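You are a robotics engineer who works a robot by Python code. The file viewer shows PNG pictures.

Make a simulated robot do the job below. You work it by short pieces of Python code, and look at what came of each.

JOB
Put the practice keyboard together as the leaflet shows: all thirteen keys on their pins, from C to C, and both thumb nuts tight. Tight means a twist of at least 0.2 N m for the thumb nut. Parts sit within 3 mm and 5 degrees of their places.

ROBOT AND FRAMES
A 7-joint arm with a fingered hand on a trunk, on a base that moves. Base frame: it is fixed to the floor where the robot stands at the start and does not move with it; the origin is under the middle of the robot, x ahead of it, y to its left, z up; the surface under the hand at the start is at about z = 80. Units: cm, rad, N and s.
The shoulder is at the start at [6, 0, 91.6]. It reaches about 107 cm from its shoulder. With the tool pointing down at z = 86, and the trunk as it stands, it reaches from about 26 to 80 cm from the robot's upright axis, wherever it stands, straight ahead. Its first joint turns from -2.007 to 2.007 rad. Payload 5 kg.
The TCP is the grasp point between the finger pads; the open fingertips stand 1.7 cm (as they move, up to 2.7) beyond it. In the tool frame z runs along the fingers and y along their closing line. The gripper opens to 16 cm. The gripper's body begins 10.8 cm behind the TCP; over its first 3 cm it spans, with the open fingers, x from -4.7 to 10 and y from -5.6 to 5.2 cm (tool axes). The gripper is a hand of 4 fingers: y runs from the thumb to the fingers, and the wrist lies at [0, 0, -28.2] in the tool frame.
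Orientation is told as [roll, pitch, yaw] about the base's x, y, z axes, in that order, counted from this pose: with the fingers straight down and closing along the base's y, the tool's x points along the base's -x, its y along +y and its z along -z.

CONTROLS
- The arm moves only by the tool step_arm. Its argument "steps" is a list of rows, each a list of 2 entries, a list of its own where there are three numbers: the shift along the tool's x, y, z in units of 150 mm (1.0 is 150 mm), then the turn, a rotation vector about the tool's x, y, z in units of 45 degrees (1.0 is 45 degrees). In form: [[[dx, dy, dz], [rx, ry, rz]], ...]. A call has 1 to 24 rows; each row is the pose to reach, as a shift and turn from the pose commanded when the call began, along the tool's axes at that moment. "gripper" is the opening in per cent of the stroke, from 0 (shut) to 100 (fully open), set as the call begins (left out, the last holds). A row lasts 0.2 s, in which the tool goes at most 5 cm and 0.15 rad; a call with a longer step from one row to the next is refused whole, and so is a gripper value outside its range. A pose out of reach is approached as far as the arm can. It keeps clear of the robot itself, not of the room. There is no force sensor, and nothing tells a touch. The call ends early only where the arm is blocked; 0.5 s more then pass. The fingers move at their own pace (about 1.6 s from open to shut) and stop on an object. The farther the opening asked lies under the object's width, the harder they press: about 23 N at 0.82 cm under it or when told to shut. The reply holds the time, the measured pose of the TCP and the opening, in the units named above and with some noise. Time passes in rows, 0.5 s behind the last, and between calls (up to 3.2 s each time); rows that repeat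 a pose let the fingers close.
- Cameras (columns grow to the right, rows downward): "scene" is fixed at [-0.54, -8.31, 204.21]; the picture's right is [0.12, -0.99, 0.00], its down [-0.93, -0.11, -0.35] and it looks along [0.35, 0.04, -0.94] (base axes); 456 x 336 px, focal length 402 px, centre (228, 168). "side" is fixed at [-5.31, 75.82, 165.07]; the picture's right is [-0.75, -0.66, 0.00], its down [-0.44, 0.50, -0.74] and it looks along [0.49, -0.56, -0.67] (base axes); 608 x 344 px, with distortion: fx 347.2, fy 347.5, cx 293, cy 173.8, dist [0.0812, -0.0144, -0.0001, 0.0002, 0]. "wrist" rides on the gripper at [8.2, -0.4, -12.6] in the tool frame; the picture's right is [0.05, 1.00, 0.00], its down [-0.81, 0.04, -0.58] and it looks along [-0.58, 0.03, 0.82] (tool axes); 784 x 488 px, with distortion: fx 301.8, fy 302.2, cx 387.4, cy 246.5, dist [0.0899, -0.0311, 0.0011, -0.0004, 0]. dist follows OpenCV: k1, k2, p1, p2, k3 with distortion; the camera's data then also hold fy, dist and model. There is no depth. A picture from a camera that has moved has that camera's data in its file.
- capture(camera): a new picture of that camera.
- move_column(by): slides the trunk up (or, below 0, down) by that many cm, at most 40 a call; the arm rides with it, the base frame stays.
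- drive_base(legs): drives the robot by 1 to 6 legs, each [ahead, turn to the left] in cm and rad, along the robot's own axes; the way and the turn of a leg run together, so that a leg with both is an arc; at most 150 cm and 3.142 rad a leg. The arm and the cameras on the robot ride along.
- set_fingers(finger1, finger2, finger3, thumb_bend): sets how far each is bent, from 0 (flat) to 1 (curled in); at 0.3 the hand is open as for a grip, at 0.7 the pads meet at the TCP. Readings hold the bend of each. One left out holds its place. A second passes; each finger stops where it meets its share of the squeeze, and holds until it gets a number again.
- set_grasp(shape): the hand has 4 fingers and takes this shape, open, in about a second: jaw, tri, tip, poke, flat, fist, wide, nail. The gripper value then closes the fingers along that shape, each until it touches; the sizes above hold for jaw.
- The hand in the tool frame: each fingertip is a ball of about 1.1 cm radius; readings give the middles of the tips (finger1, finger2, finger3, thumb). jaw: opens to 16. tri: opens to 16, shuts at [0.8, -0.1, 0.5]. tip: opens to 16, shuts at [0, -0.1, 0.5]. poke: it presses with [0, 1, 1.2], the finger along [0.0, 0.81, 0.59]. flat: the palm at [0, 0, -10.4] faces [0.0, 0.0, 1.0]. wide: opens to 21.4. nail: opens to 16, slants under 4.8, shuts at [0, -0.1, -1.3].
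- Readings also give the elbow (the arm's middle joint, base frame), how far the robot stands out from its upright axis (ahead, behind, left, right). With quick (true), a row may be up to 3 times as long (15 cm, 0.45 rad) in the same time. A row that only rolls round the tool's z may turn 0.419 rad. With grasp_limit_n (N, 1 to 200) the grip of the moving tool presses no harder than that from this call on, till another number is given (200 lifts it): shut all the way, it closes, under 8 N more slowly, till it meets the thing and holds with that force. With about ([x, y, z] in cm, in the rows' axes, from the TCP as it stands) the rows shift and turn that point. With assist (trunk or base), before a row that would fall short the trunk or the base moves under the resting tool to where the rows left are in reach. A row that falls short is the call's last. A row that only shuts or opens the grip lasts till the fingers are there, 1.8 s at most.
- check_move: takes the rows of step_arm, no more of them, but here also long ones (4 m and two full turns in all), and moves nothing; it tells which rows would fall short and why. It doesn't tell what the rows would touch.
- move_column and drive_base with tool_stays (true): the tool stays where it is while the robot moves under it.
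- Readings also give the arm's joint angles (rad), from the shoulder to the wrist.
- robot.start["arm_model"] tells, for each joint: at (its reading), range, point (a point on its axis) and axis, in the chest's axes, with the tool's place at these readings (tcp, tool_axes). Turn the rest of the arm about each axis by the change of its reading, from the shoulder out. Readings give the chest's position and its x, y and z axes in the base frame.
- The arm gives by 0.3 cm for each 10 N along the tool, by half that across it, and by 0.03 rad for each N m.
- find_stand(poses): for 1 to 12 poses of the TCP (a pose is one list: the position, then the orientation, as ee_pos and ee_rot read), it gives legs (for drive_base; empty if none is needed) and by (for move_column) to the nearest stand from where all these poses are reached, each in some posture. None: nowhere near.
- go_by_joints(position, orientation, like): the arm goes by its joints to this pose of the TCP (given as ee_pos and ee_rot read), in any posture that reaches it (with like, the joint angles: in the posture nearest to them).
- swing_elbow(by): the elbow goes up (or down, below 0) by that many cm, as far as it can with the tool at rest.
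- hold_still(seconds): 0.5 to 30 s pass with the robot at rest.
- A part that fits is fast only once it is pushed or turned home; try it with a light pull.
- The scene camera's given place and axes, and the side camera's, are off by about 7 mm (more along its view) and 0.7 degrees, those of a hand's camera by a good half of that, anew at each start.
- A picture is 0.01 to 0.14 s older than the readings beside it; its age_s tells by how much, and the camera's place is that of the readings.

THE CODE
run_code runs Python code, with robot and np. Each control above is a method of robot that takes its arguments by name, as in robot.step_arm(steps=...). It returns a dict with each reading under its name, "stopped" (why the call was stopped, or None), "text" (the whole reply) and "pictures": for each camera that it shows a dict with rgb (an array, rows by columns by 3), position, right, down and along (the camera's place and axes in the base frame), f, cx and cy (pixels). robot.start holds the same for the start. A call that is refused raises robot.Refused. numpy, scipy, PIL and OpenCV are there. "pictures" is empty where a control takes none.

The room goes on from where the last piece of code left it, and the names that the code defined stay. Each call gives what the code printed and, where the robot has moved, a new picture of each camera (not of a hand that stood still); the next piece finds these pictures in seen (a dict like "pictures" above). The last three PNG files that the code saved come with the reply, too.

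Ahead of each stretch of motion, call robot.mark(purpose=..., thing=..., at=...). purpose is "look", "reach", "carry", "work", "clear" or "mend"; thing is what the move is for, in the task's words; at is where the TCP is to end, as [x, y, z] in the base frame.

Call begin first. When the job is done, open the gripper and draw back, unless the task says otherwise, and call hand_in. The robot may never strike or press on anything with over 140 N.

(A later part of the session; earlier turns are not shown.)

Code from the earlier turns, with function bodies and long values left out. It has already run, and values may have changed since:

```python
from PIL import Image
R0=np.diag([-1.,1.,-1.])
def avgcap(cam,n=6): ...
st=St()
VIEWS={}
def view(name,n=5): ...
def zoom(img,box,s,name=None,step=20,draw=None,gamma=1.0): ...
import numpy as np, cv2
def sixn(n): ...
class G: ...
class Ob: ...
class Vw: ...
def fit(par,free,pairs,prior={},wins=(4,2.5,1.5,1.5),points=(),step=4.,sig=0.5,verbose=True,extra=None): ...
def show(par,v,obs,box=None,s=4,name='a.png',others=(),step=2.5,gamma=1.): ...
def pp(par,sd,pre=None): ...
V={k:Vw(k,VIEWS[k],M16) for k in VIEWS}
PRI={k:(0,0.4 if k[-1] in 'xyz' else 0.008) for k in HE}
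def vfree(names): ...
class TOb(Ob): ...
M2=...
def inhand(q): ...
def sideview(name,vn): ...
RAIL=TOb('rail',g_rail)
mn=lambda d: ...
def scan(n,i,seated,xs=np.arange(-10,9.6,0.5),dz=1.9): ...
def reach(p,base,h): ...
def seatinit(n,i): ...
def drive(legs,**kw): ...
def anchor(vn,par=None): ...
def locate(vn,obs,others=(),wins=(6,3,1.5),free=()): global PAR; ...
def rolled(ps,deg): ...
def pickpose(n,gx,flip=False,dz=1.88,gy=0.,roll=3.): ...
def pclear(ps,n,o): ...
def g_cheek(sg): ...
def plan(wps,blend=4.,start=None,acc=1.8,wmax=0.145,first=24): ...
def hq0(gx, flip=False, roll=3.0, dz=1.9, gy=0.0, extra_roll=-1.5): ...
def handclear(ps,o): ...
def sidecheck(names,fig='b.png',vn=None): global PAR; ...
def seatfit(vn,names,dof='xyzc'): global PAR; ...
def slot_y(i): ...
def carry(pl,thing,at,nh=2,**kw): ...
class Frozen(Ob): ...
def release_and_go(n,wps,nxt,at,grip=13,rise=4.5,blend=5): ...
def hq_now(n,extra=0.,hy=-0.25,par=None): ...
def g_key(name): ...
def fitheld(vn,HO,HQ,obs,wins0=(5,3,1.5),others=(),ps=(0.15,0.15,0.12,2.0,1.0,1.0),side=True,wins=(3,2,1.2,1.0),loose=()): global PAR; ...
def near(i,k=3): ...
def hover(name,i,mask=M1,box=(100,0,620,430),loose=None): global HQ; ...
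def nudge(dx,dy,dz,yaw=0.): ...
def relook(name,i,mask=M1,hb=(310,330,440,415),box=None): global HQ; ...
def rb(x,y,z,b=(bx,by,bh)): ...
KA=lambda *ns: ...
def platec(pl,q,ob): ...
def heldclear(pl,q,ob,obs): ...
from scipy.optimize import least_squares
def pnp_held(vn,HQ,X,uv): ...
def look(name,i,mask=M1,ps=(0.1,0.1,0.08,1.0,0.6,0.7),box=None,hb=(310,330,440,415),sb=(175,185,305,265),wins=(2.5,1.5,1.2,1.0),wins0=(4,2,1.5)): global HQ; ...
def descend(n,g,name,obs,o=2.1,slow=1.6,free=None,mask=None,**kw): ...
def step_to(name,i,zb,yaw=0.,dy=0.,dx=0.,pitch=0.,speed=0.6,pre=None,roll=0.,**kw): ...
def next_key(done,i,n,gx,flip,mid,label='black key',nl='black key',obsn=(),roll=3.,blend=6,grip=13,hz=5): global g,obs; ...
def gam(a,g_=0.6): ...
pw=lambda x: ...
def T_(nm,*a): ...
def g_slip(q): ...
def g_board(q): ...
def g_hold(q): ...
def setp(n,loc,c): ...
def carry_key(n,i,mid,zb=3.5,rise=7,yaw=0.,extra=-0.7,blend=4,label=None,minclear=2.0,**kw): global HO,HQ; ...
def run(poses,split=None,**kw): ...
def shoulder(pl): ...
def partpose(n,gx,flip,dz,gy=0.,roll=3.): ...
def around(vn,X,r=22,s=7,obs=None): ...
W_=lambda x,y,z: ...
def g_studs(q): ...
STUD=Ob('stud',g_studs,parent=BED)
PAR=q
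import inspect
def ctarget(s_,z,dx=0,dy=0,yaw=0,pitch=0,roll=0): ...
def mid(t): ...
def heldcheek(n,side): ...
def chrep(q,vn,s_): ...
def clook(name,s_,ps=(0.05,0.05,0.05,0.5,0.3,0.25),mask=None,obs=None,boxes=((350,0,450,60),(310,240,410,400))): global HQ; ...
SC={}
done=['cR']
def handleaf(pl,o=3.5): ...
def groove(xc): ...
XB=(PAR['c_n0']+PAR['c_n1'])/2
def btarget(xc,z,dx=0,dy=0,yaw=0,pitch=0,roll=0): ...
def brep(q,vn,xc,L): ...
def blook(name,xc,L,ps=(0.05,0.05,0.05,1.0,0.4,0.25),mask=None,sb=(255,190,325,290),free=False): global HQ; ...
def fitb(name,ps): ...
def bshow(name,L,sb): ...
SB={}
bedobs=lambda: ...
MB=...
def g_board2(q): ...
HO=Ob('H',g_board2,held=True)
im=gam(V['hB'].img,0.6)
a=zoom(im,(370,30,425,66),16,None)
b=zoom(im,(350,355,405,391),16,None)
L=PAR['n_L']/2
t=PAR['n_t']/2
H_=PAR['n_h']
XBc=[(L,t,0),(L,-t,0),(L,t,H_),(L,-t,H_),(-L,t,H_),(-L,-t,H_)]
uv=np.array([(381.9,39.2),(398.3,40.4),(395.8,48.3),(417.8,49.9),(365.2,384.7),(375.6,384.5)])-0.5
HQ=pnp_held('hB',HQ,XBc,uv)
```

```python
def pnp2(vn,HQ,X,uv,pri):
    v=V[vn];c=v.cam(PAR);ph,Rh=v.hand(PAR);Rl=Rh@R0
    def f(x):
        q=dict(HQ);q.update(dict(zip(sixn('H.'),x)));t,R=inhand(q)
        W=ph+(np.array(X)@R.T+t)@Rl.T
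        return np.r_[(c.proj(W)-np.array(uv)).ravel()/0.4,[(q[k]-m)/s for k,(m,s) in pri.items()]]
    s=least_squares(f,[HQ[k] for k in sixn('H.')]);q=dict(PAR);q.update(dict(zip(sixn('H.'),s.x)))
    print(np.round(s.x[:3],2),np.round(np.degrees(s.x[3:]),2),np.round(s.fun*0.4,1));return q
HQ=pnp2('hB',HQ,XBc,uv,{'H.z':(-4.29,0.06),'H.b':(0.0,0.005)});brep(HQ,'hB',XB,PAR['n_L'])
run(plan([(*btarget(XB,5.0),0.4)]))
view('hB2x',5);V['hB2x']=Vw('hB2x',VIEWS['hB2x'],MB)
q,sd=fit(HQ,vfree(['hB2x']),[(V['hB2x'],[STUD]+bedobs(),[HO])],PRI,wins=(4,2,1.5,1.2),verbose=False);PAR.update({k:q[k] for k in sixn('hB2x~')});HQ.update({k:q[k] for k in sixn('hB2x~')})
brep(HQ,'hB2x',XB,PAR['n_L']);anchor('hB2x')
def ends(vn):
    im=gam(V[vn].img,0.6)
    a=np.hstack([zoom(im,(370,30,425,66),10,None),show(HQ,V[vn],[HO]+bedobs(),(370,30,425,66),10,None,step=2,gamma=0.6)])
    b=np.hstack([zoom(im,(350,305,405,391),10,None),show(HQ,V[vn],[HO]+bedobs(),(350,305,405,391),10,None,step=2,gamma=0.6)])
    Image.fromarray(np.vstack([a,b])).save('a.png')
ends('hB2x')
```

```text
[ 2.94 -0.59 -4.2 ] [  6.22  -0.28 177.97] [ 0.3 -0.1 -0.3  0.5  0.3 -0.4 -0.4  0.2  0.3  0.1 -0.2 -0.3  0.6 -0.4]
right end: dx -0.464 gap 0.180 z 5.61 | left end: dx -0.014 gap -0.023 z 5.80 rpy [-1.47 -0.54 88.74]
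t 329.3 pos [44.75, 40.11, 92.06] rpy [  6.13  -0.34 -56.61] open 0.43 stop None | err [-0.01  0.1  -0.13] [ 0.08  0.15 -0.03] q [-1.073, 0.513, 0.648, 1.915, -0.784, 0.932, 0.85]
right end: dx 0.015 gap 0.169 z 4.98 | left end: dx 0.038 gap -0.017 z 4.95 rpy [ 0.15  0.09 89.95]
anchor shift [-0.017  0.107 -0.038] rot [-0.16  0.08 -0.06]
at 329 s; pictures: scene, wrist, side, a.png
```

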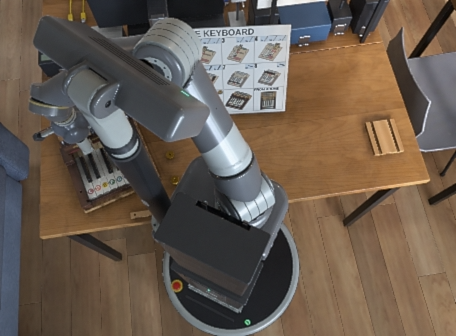

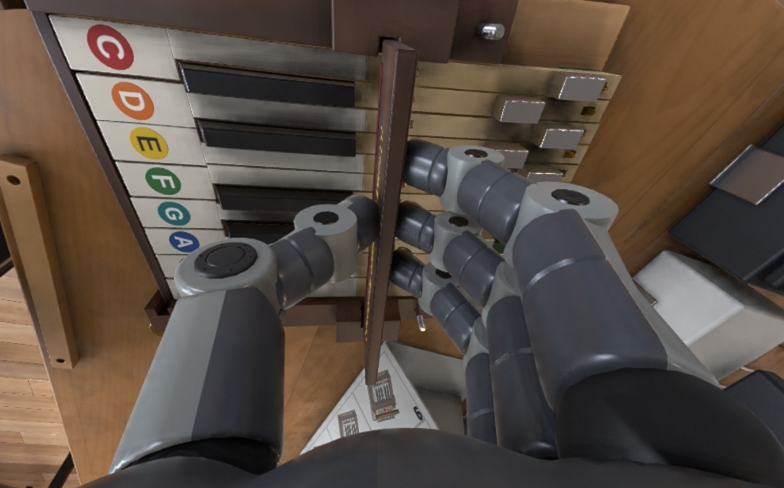

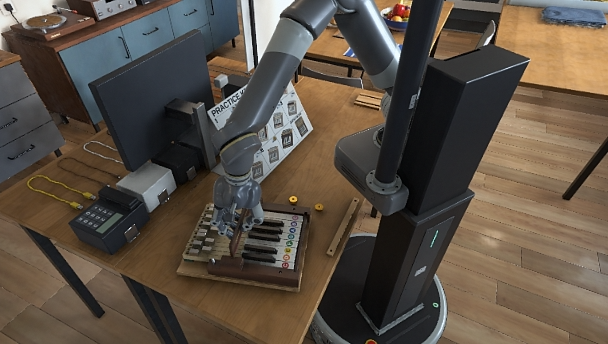

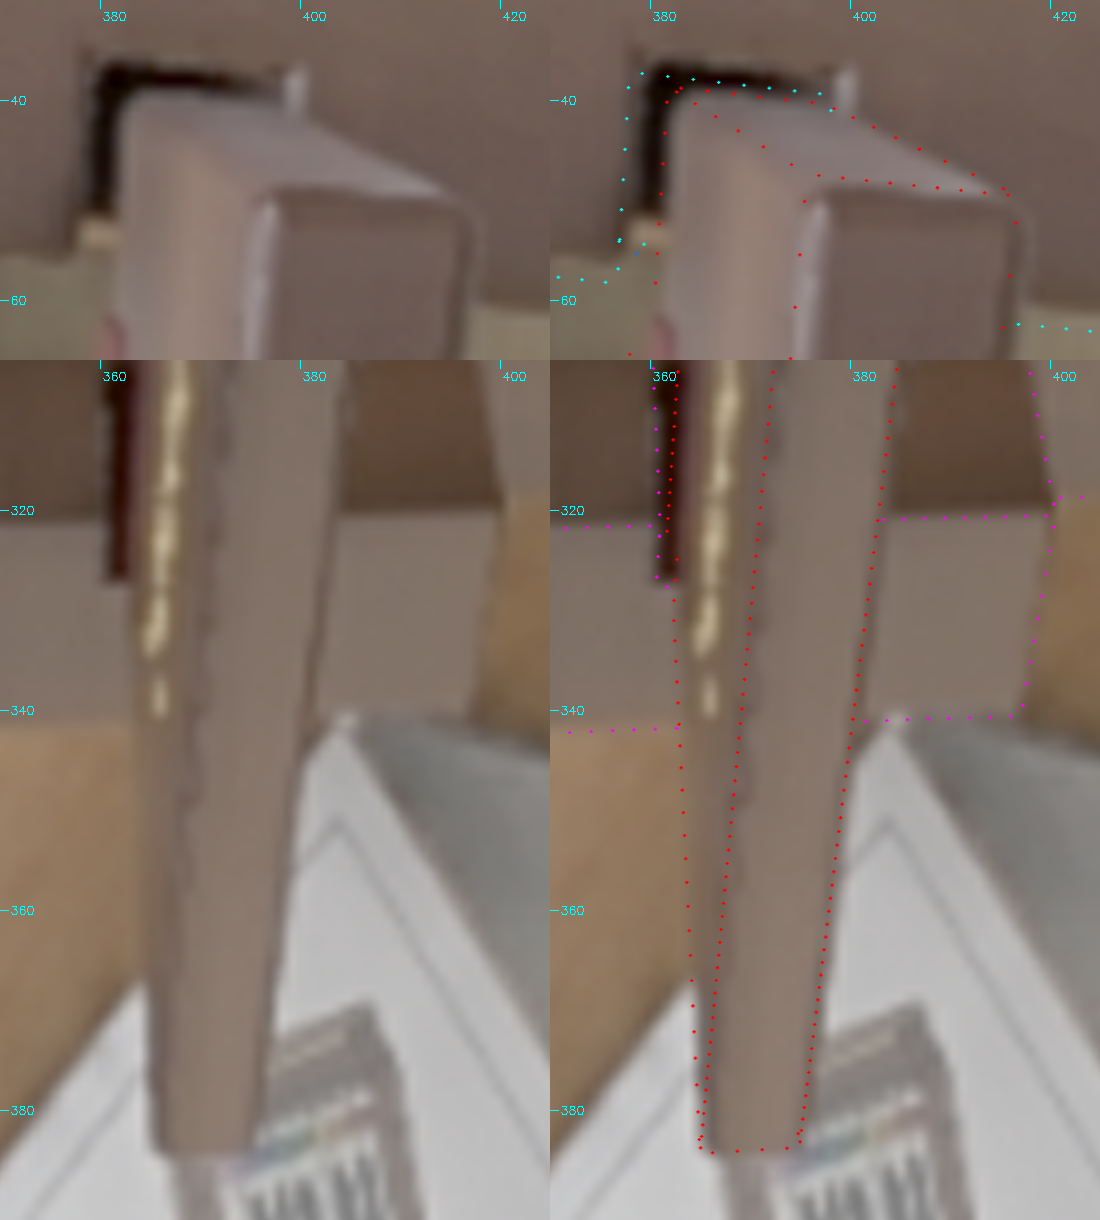

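```python
run(plan([(*btarget(XB,4.3,dy=0.06),0.35),(*btarget(XB,3.4,dy=0.06),0.5)],blend=0.1))
def bfix(name):
    view(name,5);V[name]=Vw(name,VIEWS[name],MB)
    for k in sixn(name+'~'): PAR[k]=0.;HQ[k]=0.
    q,sd=fit(HQ,vfree([name]),[(V[name],[STUD]+bedobs(),[HO])],PRI,wins=(4,2,1.5,1.2),verbose=False);PAR.update({k:q[k] for k in sixn(name+'~')});HQ.update({k:q[k] for k in sixn(name+'~')})
    brep(HQ,name,XB,PAR['n_L']);anchor(name);ends(name)
bfix('hB3x')
```

```text
t 330.4 pos [44.8, 40.0, 90.63] rpy [  6.07  -0.52 -56.44] open 0.42 stop None | err [ 0.07 -0.06  0.04] [-0.09  0.1   0.14] q [-1.089, 0.538, 0.628, 1.925, -0.801, 0.899, 0.881]
right end: dx -0.073 gap 0.065 z 3.45 | left end: dx -0.095 gap 0.087 z 3.48 rpy [ 1.600e-01 -9.000e-02  9.007e+01]
anchor shift [-0.024 -0.105  0.066] rot [-0.01  0.19  0.06]
at 330 s; pictures: scene, wrist, side, a.png
```

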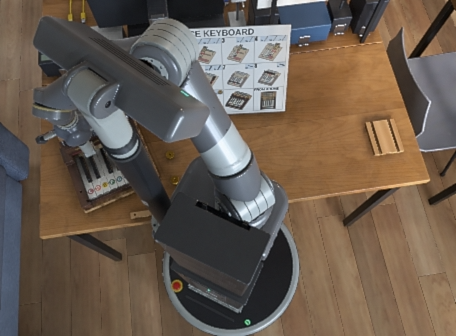

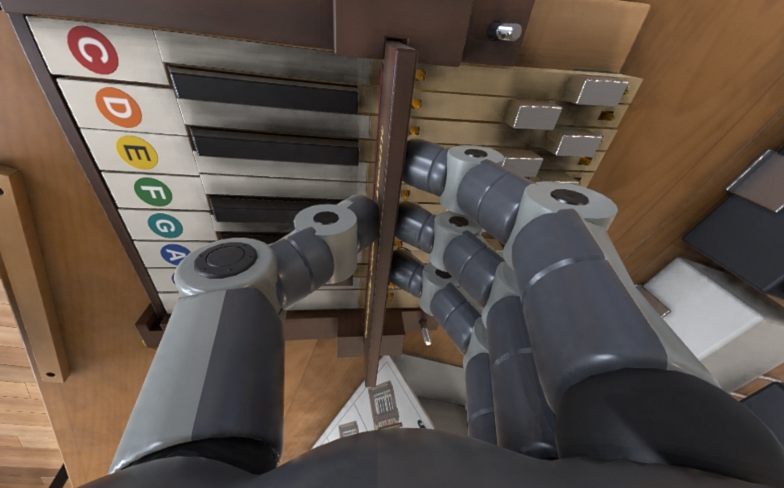

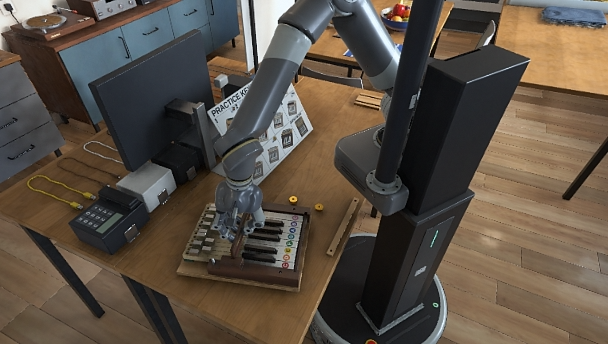

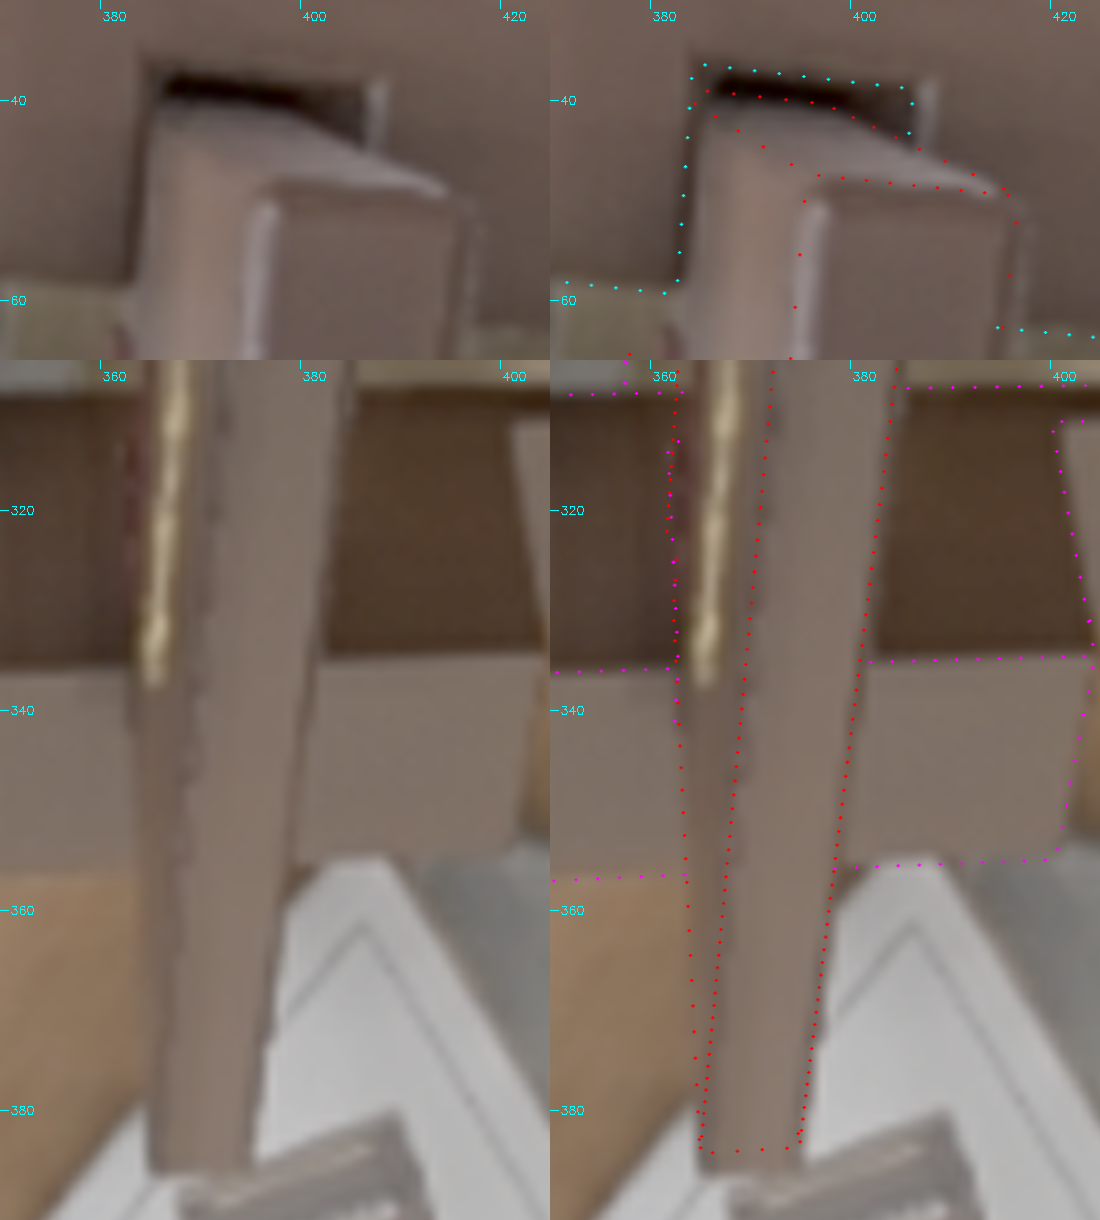

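```python
print(handclear(btarget(XB,2.2),0.5),handclear(btarget(XB,2.2),1.9))
run(plan([(*btarget(XB,2.2,dy=0.03,dx=0.02),0.45)]))
robot.mark(purpose='clear',thing='name board',at=list(map(float,st.p+[0,0,5])))
run([(st.p+[0,0,0.03],st.R)]*2,gripper=12)
view('sBx',4);V['sBx']=Vw('sBx',VIEWS['sBx'],M2)
a,b=groove(XB);m=(a+b)/2;PAR['sboard.x'],PAR['sboard.y']=m
locate('sBx',[STUD]+bedobs(),others=[SB['board']],wins=(4,2,1.3))
sideview('sBxs','sBx')
pri={k:(PAR[k],0.15 if k[-1] in 'xyz' else 0.02) for k in sixn('sboard.')}
q,sd=fit(PAR,sixn('sboard.'),[(V['sBx'],[SB['board']],bedobs()),(V['sBxs'],[SB['board']],bedobs())],pri,wins=(3,2,1.2),step=2.5,verbose=False);pp(q,sd,('sboard.',));print(PAR['sboard.z'])
show(PAR,V['sBx'],[SB['board']]+bedobs(),(300,0,520,400),2.6,'a.png',step=5,gamma=0.7)
show(PAR,V['sBxs'],[SB['board']]+list(SC.values()),(200,180,280,280),8,'b.png',step=3,gamma=0.7)
```

```text
{} {}
t 331.4 pos [44.84, 40.08, 89.38] rpy [  6.53  -0.63 -56.38] open 0.42 stop None | err [ 0.08  0.03 -0.01] [ 0.07 -0.34  0.2 ] q [-1.107, 0.555, 0.609, 1.932, -0.82, 0.867, 0.916]
t 332.8 pos [44.86, 40.09, 89.38] rpy [  6.53  -0.69 -56.38] open 1.87 stop None | err [ 0.1   0.04 -0.04] [ 0.02 -0.37  0.21] q [-1.108, 0.557, 0.609, 1.932, -0.822, 0.869, 0.918]
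  sBx/stud n=26 med 0.43 in0.5 0.58;  sBx/bed n=75 med 0.54 in0.5 0.47;  sBx/sC n=227 med 0.55 in0.5 0.48;  sBx/sE n=119 med 0.15 in0.5 0.85;  sBx/sD n=216 med 0.36 in0.5 0.68;  sBx/sF n=116 med 0.35 in0.5 0.61;  sBx/sG n=49 med 0.35 in0.5 0.59;  sBx/sA n=35 med 0.56 in0.5 0.43;  sBx/sB n=51 med 0.61 in0.5 0.35;  sBx/sC2 n=70 med 0.27 in0.5 0.69;  sBx/sk2 n=49 med 0.22 in0.5 0.63;  sBx/sk3 n=29 med 0.31 in0.5 0.59;  sBx/sk1 n=46 med 0.40 in0.5 0.57;  sBx/sk4 n=258 med 0.39 in0.5 0.65;  sBx/sk5 n=160 med 0.55 in0.5 0.43;  sBx/scR n=113 med 0.26 in0.5 0.73;  sBx/scL n=88 med 0.50 in0.5 0.49;  sBx/sslip n=73 med 0.44 in0.5 0.58;
sBx~x=0.005(0.005) sBx~y=-0.003(0.004) sBx~z=-0.014(0.004) sBx~a=-0.025(0.025) sBx~b=0.047(0.025) sBx~c=-0.125(0.013)
anchor shift [ 0.038  0.043 -0.057] rot [-0.04 -0.29  0.05]
sboard.x=-1.707(0.016) sboard.y=-8.710(0.040) sboard.z=2.182(0.074) sboard.a=-1.465(0.162) sboard.b=0.081(0.393) sboard.c=90.153(0.068)
2.232714753417129
at 333 s; pictures: scene, wrist, side, a.png, b.png
```

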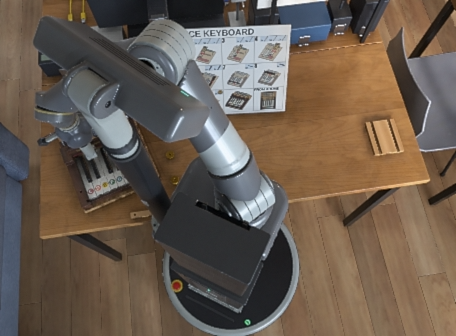

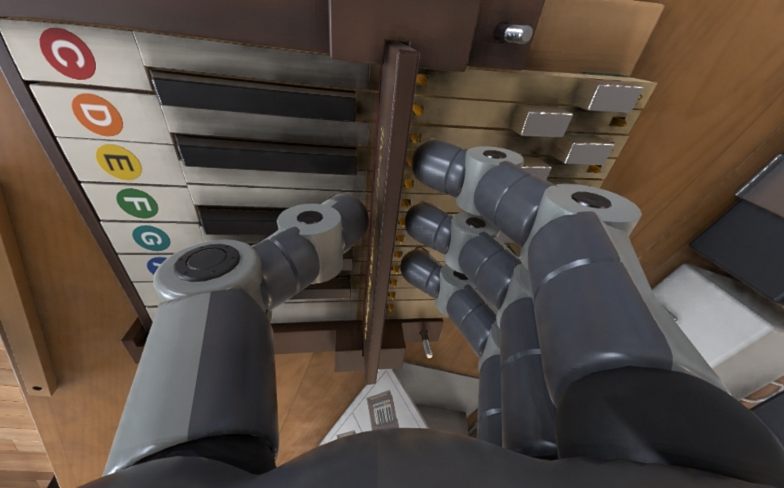

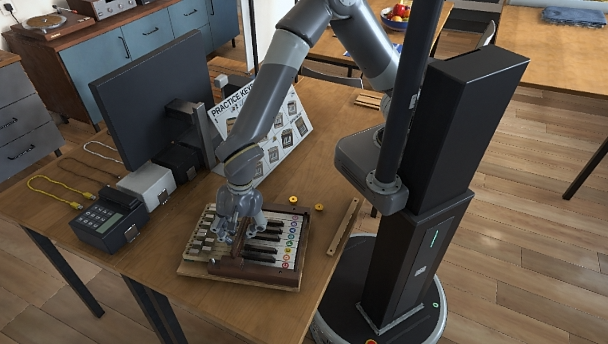

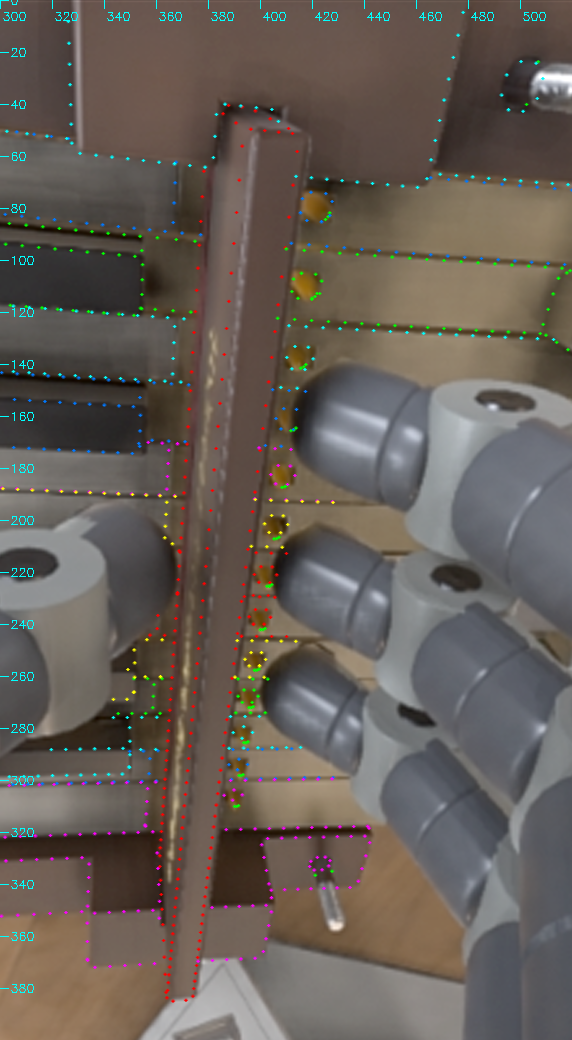

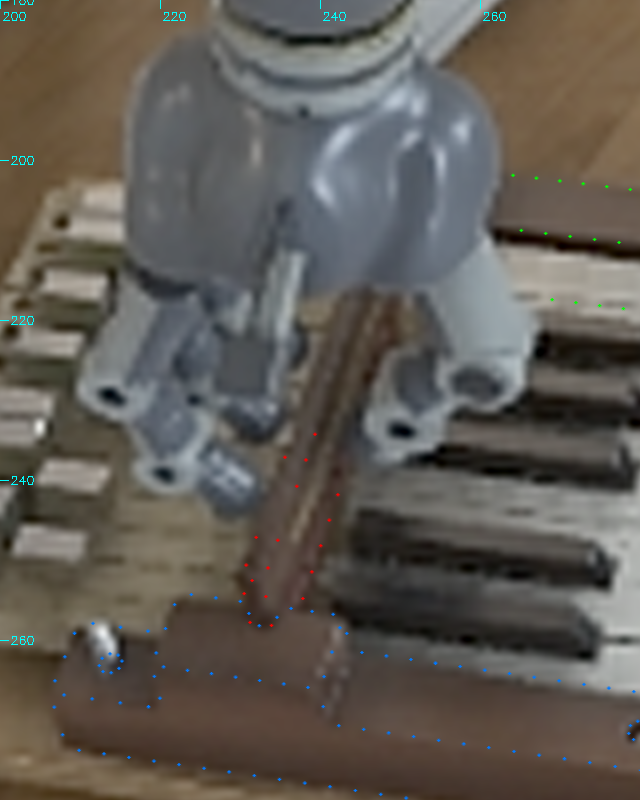

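```python
done.append('board')
for k in ('x','y','z','a','c'): PAR['sboard.'+k]=q['sboard.'+k]
PAR['sboard.x']=-1.8;PAR['sboard.a']=0.
tiles=[];NV={}
for ni,X in enumerate([(46,15.6,80.6),(38,12.8,80.6)]):
    for vn,v in V.items():
        if getattr(v,'fixed',None) or not hasattr(v,'img') or v.img.shape[1]!=784: continue
        try: c=v.cam(PAR)
        except Exception: continue
        u=c.proj(np.array([X]))[0];d=np.linalg.norm(c.p-np.array(X))
        if 25<u[0]<760 and 25<u[1]<465 and d<33 and not v.mask[int(u[1])-8:int(u[1])+8,int(u[0])-8:int(u[0])+8].any():
            t_=v.img[int(u[1])-6:int(u[1])+6,int(u[0])-6:int(u[0])+6].astype(float).mean((0,1))
            NV.setdefault(ni,[]).append((round(d,1),vn,u.round()))
for ni in NV: NV[ni].sort(key=lambda x:x[0]);print(ni,[(a,b) for a,b,c in NV[ni]])
def tile(vn,u,r=32,s=5):
    im=np.pad(gam(V[vn].img,0.8),((60,60),(60,60),(0,0)));x,y=int(u[0])+60,int(u[1])+60
    z=cv2.resize(im[y-r:y+r,x-r:x+r],None,fx=s,fy=s,interpolation=cv2.INTER_CUBIC).astype(np.uint8).copy();cv2.putText(z,vn,(4,16),0,0.6,(0,255,255),1);return z
T_=[tile(vn,u) for ni in NV for d,vn,u in NV[ni][:8]]
while len(T_)%4: T_.append(T_[0]*0)
Image.fromarray(np.vstack([np.hstack(T_[i:i+4]) for i in range(0,len(T_),4)])).save('a.png')
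```

```text
1 [(np.float64(32.4), 'scR'), (np.float64(32.8), 'hcR4')]
at 333 s; pictures: a.png
```

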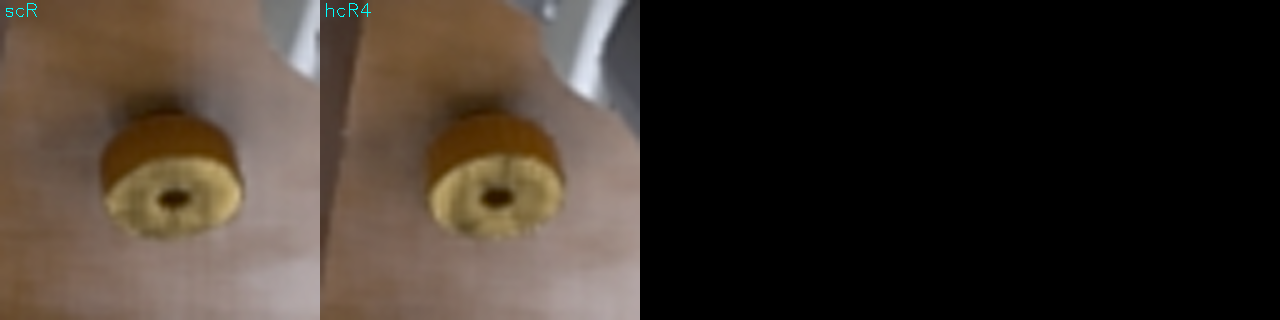

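```python
NV={}
for ni,X in enumerate([(46,15.6,81.2),(38,12.8,81.2)]):
    for vn,v in V.items():
        if not hasattr(v,'img') or v.img.shape[1]!=784: continue
        try: c=v.cam(PAR)
        except Exception: continue
        u=c.proj(np.array([X]))[0];d=np.linalg.norm(c.p-np.array(X))
        if 25<u[0]<760 and 25<u[1]<465 and d<48:
            t_=v.img[int(u[1])-10:int(u[1])+10,int(u[0])-10:int(u[0])+10].astype(float).reshape(-1,3)
            gold=((t_[:,0]>1.5*t_[:,2]+10)&(t_[:,1]>0.72*t_[:,0])&(t_[:,0]>90)).mean()
            if gold>0.12: NV.setdefault(ni,[]).append((round(float(d),1),vn,u.round()))
for ni in NV: NV[ni].sort(key=lambda x:x[0]);print(ni,[(a,b) for a,b,c in NV[ni]])
T_=[tile(vn,u,26,5) for ni in NV for d,vn,u in NV[ni][:12]]
while len(T_)%5: T_.append(T_[0]*0)
Image.fromarray(np.vstack([np.hstack(T_[i:i+5]) for i in range(0,len(T_),5)])).save('a.png')
```

```text
0 [(34.9, 'sS'), (35.3, 'hS3'), (35.8, 'hS2'), (36.1, 'hS'), (38.2, 'sk42'), (39.1, 'sk41'), (41.0, 'mcL'), (41.6, 'hcL2'), (42.0, 'hcL')]
1 [(32.1, 'scR'), (32.4, 'hcR4'), (33.0, 'sS'), (33.4, 'hS3'), (33.6, 'hcR3'), (34.7, 'hcR2'), (34.9, 'hcR')]
at 333 s; pictures: a.png
```

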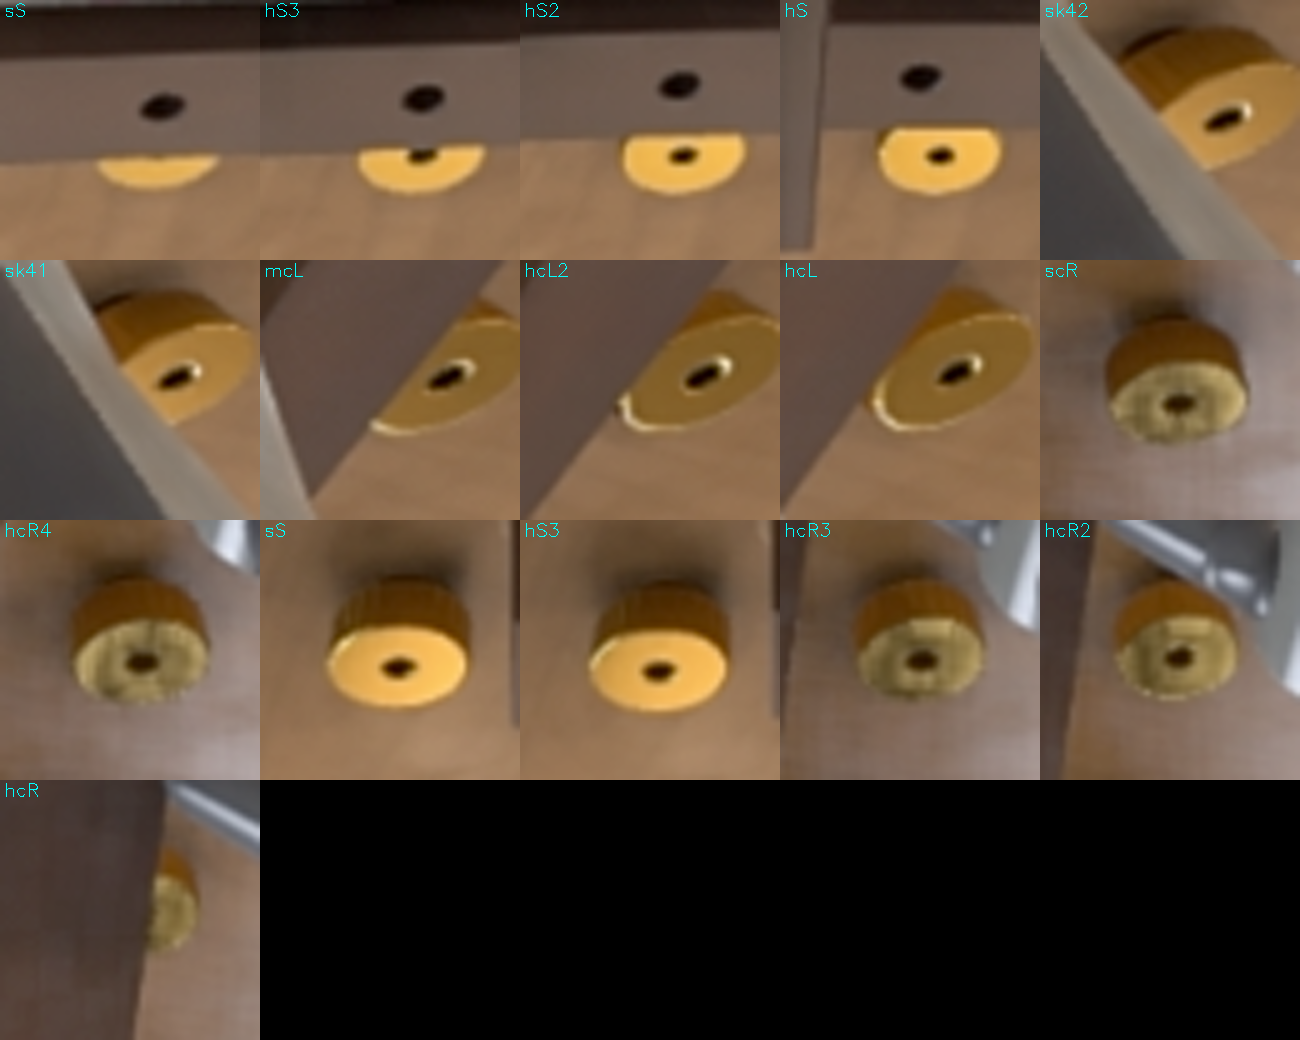

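```python
picks={0:{'hS':(160,155),'hS2':(163,156),'sk42':(185,119),'sk41':(177,117),'mcL':(187,117),'hcL2':(184,115),'hcL':(175,112)},
1:{'scR':(140,143),'hcR4':(142,142),'sS':(138,147),'hS3':(138,151),'hcR3':(142,141),'hcR2':(139,137)}}
for ni in picks:
    U={vn:u for d,vn,u in NV[ni]}
    obs_=[(V[vn].cam(PAR),U[vn]-26+np.array(p)/5-0.5) for vn,p in picks[ni].items()]
    s=least_squares(lambda x:np.concatenate([c.proj(x[None])[0]-u for c,u in obs_]),[42,14,81.5]);print(ni,s.x.round(2),s.fun.round(1))
    PAR['nut%d.x'%ni],PAR['nut%d.y'%ni]=s.x[:2]
    for k in 'zabc': PAR['nut%d.%s'%(ni,k)]=0.
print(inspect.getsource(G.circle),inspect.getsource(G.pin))
```

```text
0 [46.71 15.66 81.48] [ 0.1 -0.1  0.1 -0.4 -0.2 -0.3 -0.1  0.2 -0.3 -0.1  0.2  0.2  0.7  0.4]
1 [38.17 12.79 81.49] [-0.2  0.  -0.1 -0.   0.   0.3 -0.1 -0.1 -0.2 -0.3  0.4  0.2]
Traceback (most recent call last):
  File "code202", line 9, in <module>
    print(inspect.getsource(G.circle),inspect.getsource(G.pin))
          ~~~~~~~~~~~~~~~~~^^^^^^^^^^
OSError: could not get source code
at 333 s; pictures: none, as the robot has not moved
```

```python
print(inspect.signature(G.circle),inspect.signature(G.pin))
PAR.update({'t_H':1.5,'t_R':1.25,'t_z':0.45,'t_rc':0.75,'t_rh':0.28})
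def g_nut(q):
    g=G();g.circle(0,0,q['t_H'],q['t_R'],1.0,24);g.circle(0,0,q['t_H'],q['t_rh'],1.0,10);return g
NUT={i:Ob('nut%d'%i,g_nut) for i in(0,1)}
print(NUT[0].T(PAR)[0])
pairs=[(V[vn],[NUT[1]],[]) for vn in ('scR','hcR4','sS','hS3','hcR3')]+[(V[vn],[NUT[0]],[SC['cR']]) for vn in('hS','hcL','hcL2','sk42')]
q,sd=fit(PAR,['t_H','t_R','t_rh','nut0.x','nut0.y','nut1.x','nut1.y'],pairs,{},wins=(2.5,1.5,1.2),step=2);pp(q,sd,('t_','nut'));PAR=q
def nutshow(vn,ni,s=12,r=22,hz=(0.35,0.5),rc=0.75):
    c=V[vn].cam(PAR);p=NUT[ni].T(PAR)[0];u=c.proj((p+[0,0,0.9])[None])[0].round().astype(int)
    im=gam(V[vn].img,0.7)[u[1]-r:u[1]+r,u[0]-r:u[0]+r];z=cv2.resize(im,None,fx=s,fy=s,interpolation=cv2.INTER_CUBIC).astype(np.uint8).copy();t=np.linspace(0,2*np.pi,40)
    for zz,rr,col in ((PAR['t_H'],PAR['t_R'],(255,0,0)),(hz[0],PAR['t_R'],(0,255,0)),(hz[1],PAR['t_R'],(0,255,255)),(0,rc,(255,0,255))):
        for a,b in c.proj(p+np.c_[rr*np.cos(t),rr*np.sin(t),np.full(40,zz)]): cv2.circle(z,(int((a-u[0]+r+.5)*s),int((b-u[1]+r+.5)*s)),1,col,-1)
    return z
Image.fromarray(np.vstack([np.hstack([nutshow('scR',1),nutshow('sS',1)]),np.hstack([nutshow('hS3',1),nutshow('sk42',0)])])).save('a.png')
```

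```text
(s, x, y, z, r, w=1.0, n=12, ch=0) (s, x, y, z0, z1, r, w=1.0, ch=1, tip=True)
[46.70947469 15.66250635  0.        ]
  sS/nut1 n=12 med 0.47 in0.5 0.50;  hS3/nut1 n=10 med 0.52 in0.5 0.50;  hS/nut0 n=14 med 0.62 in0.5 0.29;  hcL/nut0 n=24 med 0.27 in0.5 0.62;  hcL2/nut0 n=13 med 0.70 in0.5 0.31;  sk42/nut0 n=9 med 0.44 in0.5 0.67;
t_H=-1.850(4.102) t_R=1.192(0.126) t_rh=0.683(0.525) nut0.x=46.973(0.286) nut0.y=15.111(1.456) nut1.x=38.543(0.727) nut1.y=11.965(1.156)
at 333 s; pictures: a.png
```

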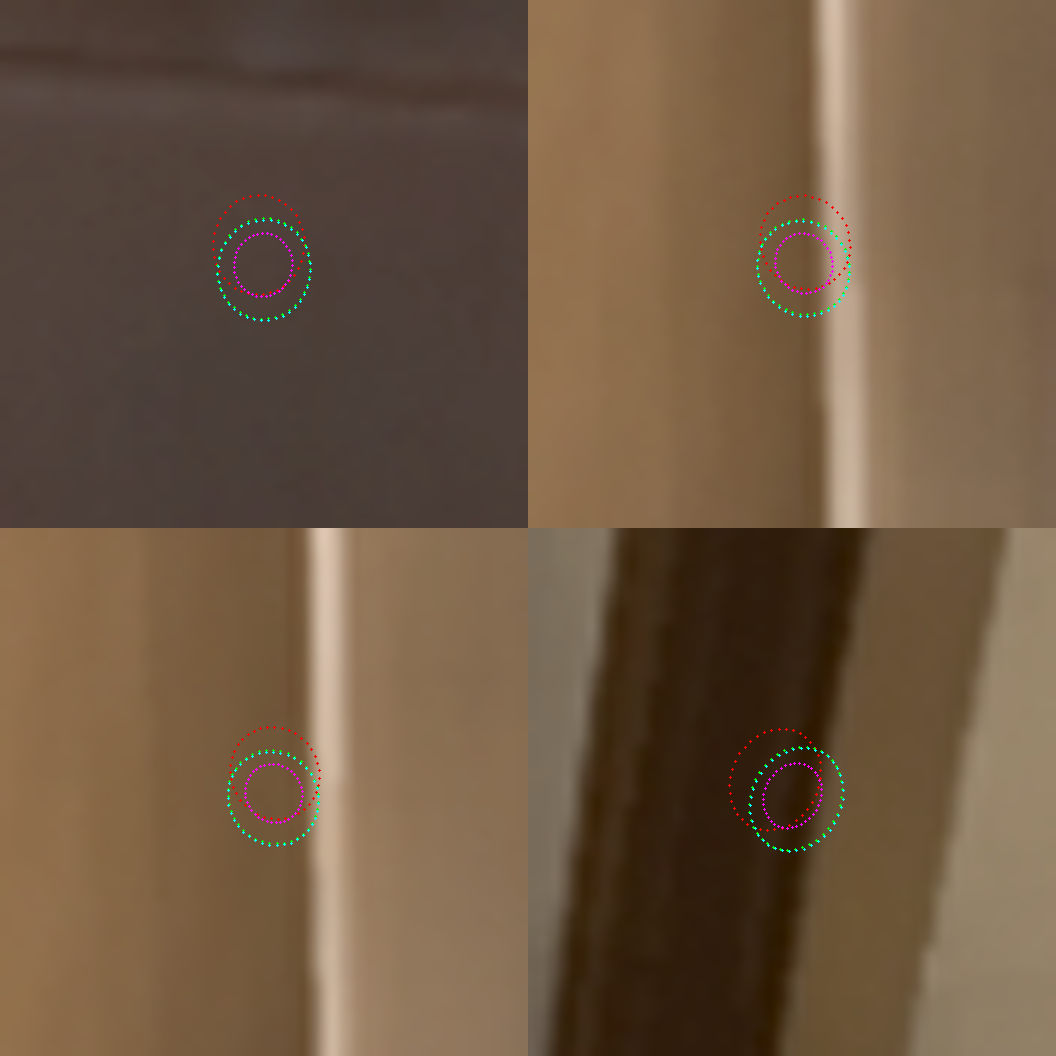

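```python
PAR.update({'t_H':1.5,'t_R':1.25,'t_rh':0.28,'nut0.x':46.71,'nut0.y':15.66,'nut1.x':38.17,'nut1.y':12.79})
NUT={i:TOb('nut%d'%i,g_nut) for i in(0,1)}
print(NUT[0].T(PAR)[0])
pairs=[(V[vn],[NUT[1]],[]) for vn in ('scR','hcR4','sS','hS3','hcR3')]+[(V[vn],[NUT[0]],[SC['cR']]) for vn in('hS','hcL','hcL2','sk42')]
q,sd=fit(PAR,['t_H','t_R','t_rh','nut0.x','nut0.y','nut1.x','nut1.y'],pairs,{},wins=(2.5,1.5,1.2),step=2);pp(q,sd,('t_','nut'));PAR=q
Image.fromarray(np.vstack([np.hstack([nutshow('scR',1),nutshow('sS',1)]),np.hstack([nutshow('hS3',1),nutshow('sk42',0)])])).save('a.png')
```

```text
[46.71       15.66       79.97967482]
  scR/nut1 n=42 med 0.17 in0.5 0.98;  hcR4/nut1 n=41 med 0.17 in0.5 0.88;  sS/nut1 n=40 med 0.23 in0.5 0.90;  hS3/nut1 n=39 med 0.27 in0.5 0.95;  hcR3/nut1 n=39 med 0.25 in0.5 0.85;  hS/nut0 n=28 med 0.35 in0.5 0.89;  hcL/nut0 n=31 med 0.82 in0.5 0.29;  hcL2/nut0 n=32 med 0.46 in0.5 0.56;  sk42/nut0 n=13 med 0.24 in0.5 0.77;
t_H=1.514(0.009) t_R=1.321(0.006) t_rh=0.292(0.008) nut0.x=46.712(0.012) nut0.y=15.681(0.019) nut1.x=38.161(0.009) nut1.y=12.793(0.013)
at 333 s; pictures: a.png
```

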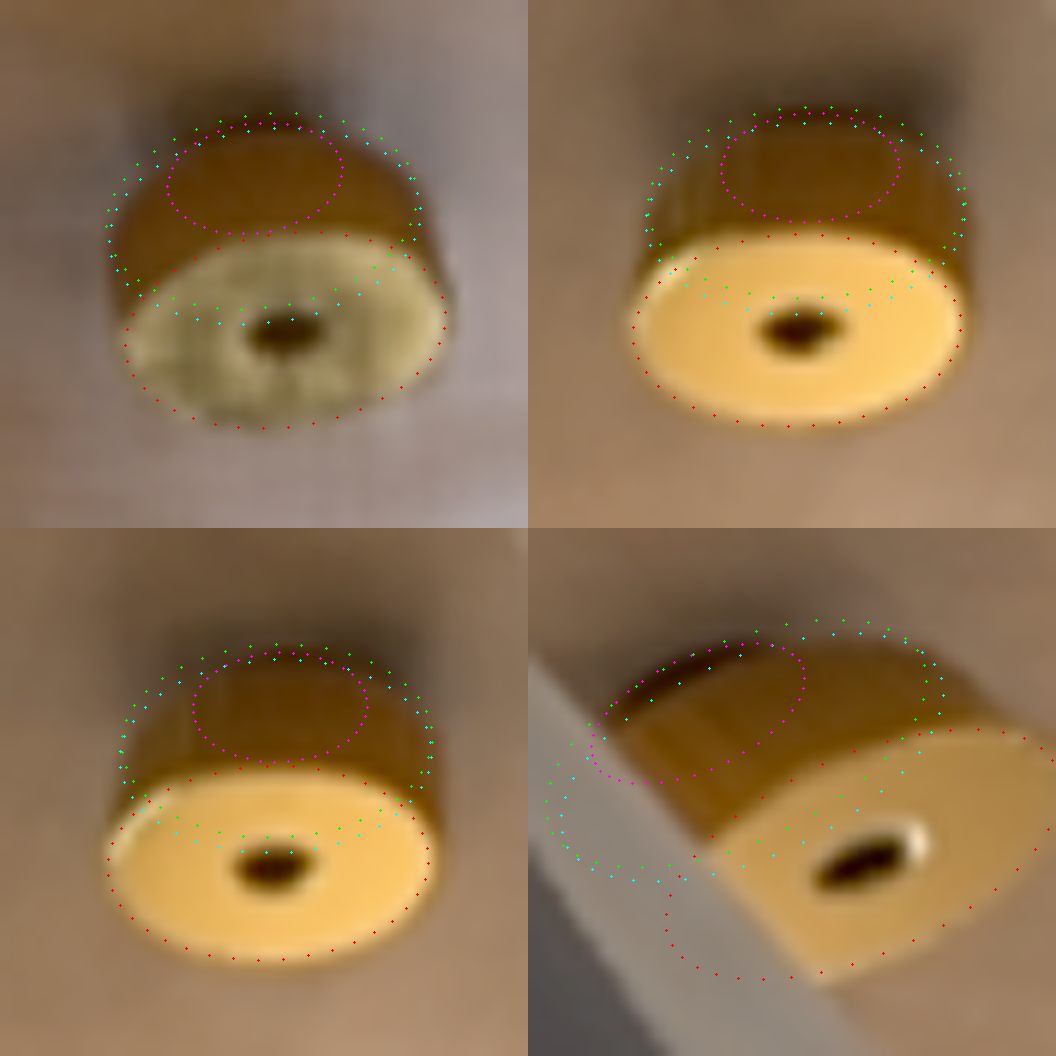

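```python
print(RAIL.name,RAIL.T(PAR)[0],{k:v for k,v in PAR.items() if k.startswith(RAIL.name+'.')})
a=show(PAR,V['scR'],[RAIL],(260,335,500,415),5,None,step=8,gamma=0.7)
b=np.hstack([show(PAR,V['sS'],[RAIL],(200,180,300,260),6,None,step=6,gamma=0.7),show(PAR,V['hB'],[RAIL],(0,150,100,230),6,None,step=6,gamma=0.7)])
c=np.hstack([show(PAR,V['hB'],[RAIL],(20,320,120,400),6,None,step=6,gamma=0.7),show(PAR,V['hcL'],[RAIL],(684,370,784,450),6,None,step=6,gamma=0.7)])
Image.fromarray(np.vstack([a,b,c])).save('a.png')
p=avgcap('side',4);zoom(gam(p['rgb'] if 'rgb' in p else p['img'],0.8),(310,185,380,270),12,'b.png')
```

```text
rail [28.32083048 13.05078539 79.97967482] {'rail.x': 28.320830475815896, 'rail.y': 13.050785393614055, 'rail.c': 1.8306122029714271}
at 333 s; pictures: a.png, b.png
```

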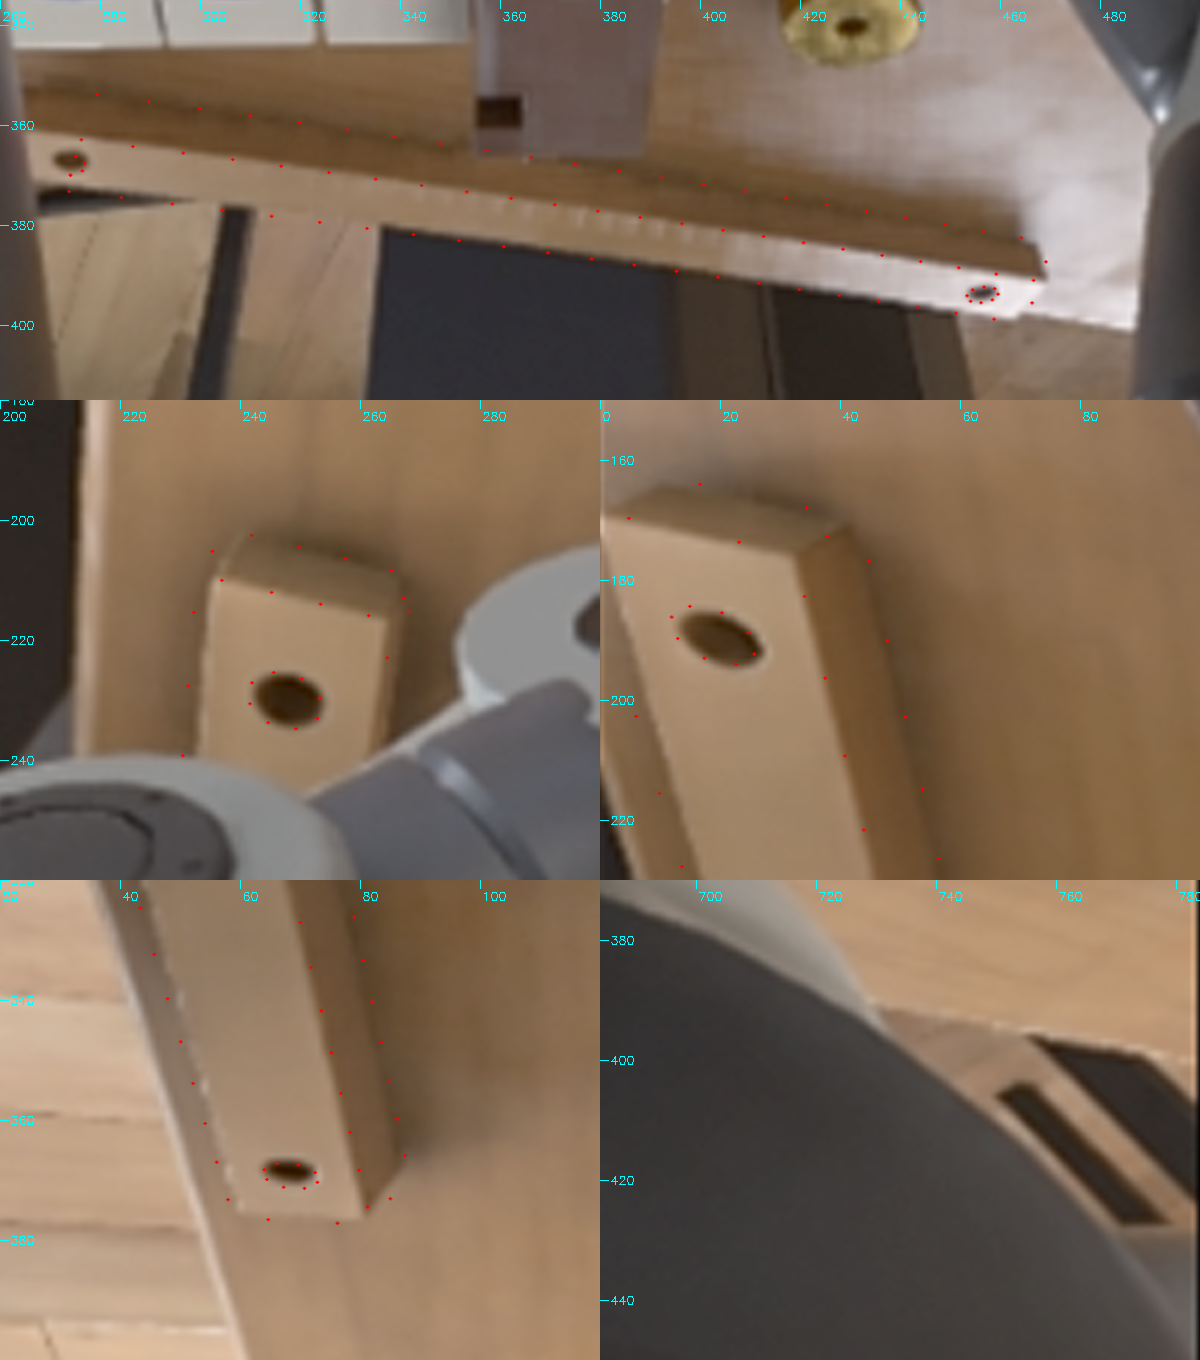

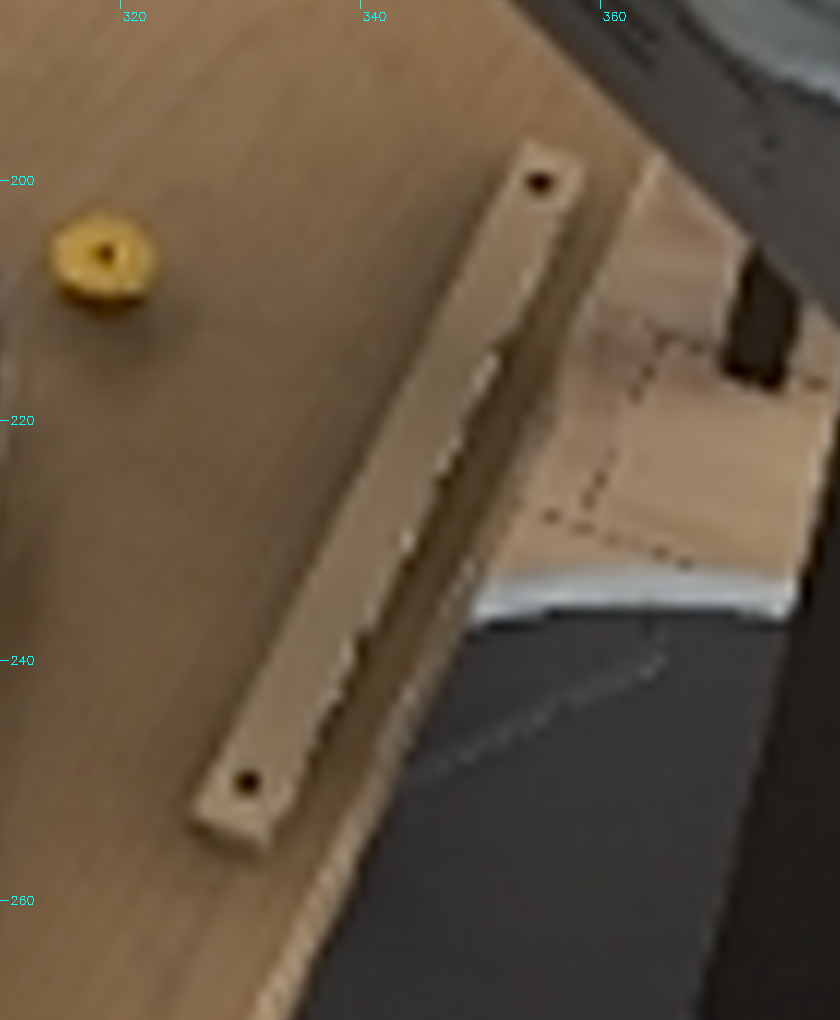

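```python
vs=['sS','hS','hS2','hS3','hB','hB2x','hB3x','sBx','scR','hcR4','hcR3','hcR2']
pairs=[(V[vn],[RAIL],bedobs()) for vn in vs]
q,sd=fit(PAR,['rail.x','rail.y','rail.c','r_d','r_e','r_w','r_t','r_r'],pairs,{},wins=(2.5,1.5,1.2),step=3,verbose=False);pp(q,sd,('r_','rail'));PAR=q
pr,Rr=RAIL.T(PAR)
for vn,uvs in (('sS',[(212.8,185),(212,230),(217.5,185),(216.5,230)]),('hB',[(33.5,320),(59.5,398),(36.5,320),(61.5,398)])):
    for u in uvs: print(vn,u,np.round(Rr.T@(V[vn].cam(PAR).onz(np.array(u)-0.5,pr[2])-pr),2))
a=show(PAR,V['scR'],[RAIL],(260,335,500,415),5,None,step=8,gamma=0.7)
b=np.hstack([show(PAR,V['sS'],[RAIL],(200,180,300,260),6,None,step=6,gamma=0.7),show(PAR,V['hB'],[RAIL],(0,150,100,230),6,None,step=6,gamma=0.7)])
Image.fromarray(np.vstack([a,b])).save('a.png')
```

```text
rail.x=28.315(0.004) rail.y=12.984(0.009) rail.c=104.640(0.018) r_d=21.784(0.014) r_e=1.380(0.010) r_w=1.791(0.005) r_t=0.950(0.005) r_r=0.346(0.004)
sS (212.8, 185) [13.14  2.55  0.  ]
sS (212, 230) [9.58 2.5  0.  ]
sS (217.5, 185) [13.23  2.28  0.  ]
sS (216.5, 230) [9.67 2.22 0.  ]
hB (33.5, 320) [-4.63  2.42  0.  ]
hB (59.5, 398) [-18.41   2.27   0.  ]
hB (36.5, 320) [-4.58  2.19  0.  ]
hB (61.5, 398) [-18.39   2.08   0.  ]
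at 333 s; pictures: a.png
```

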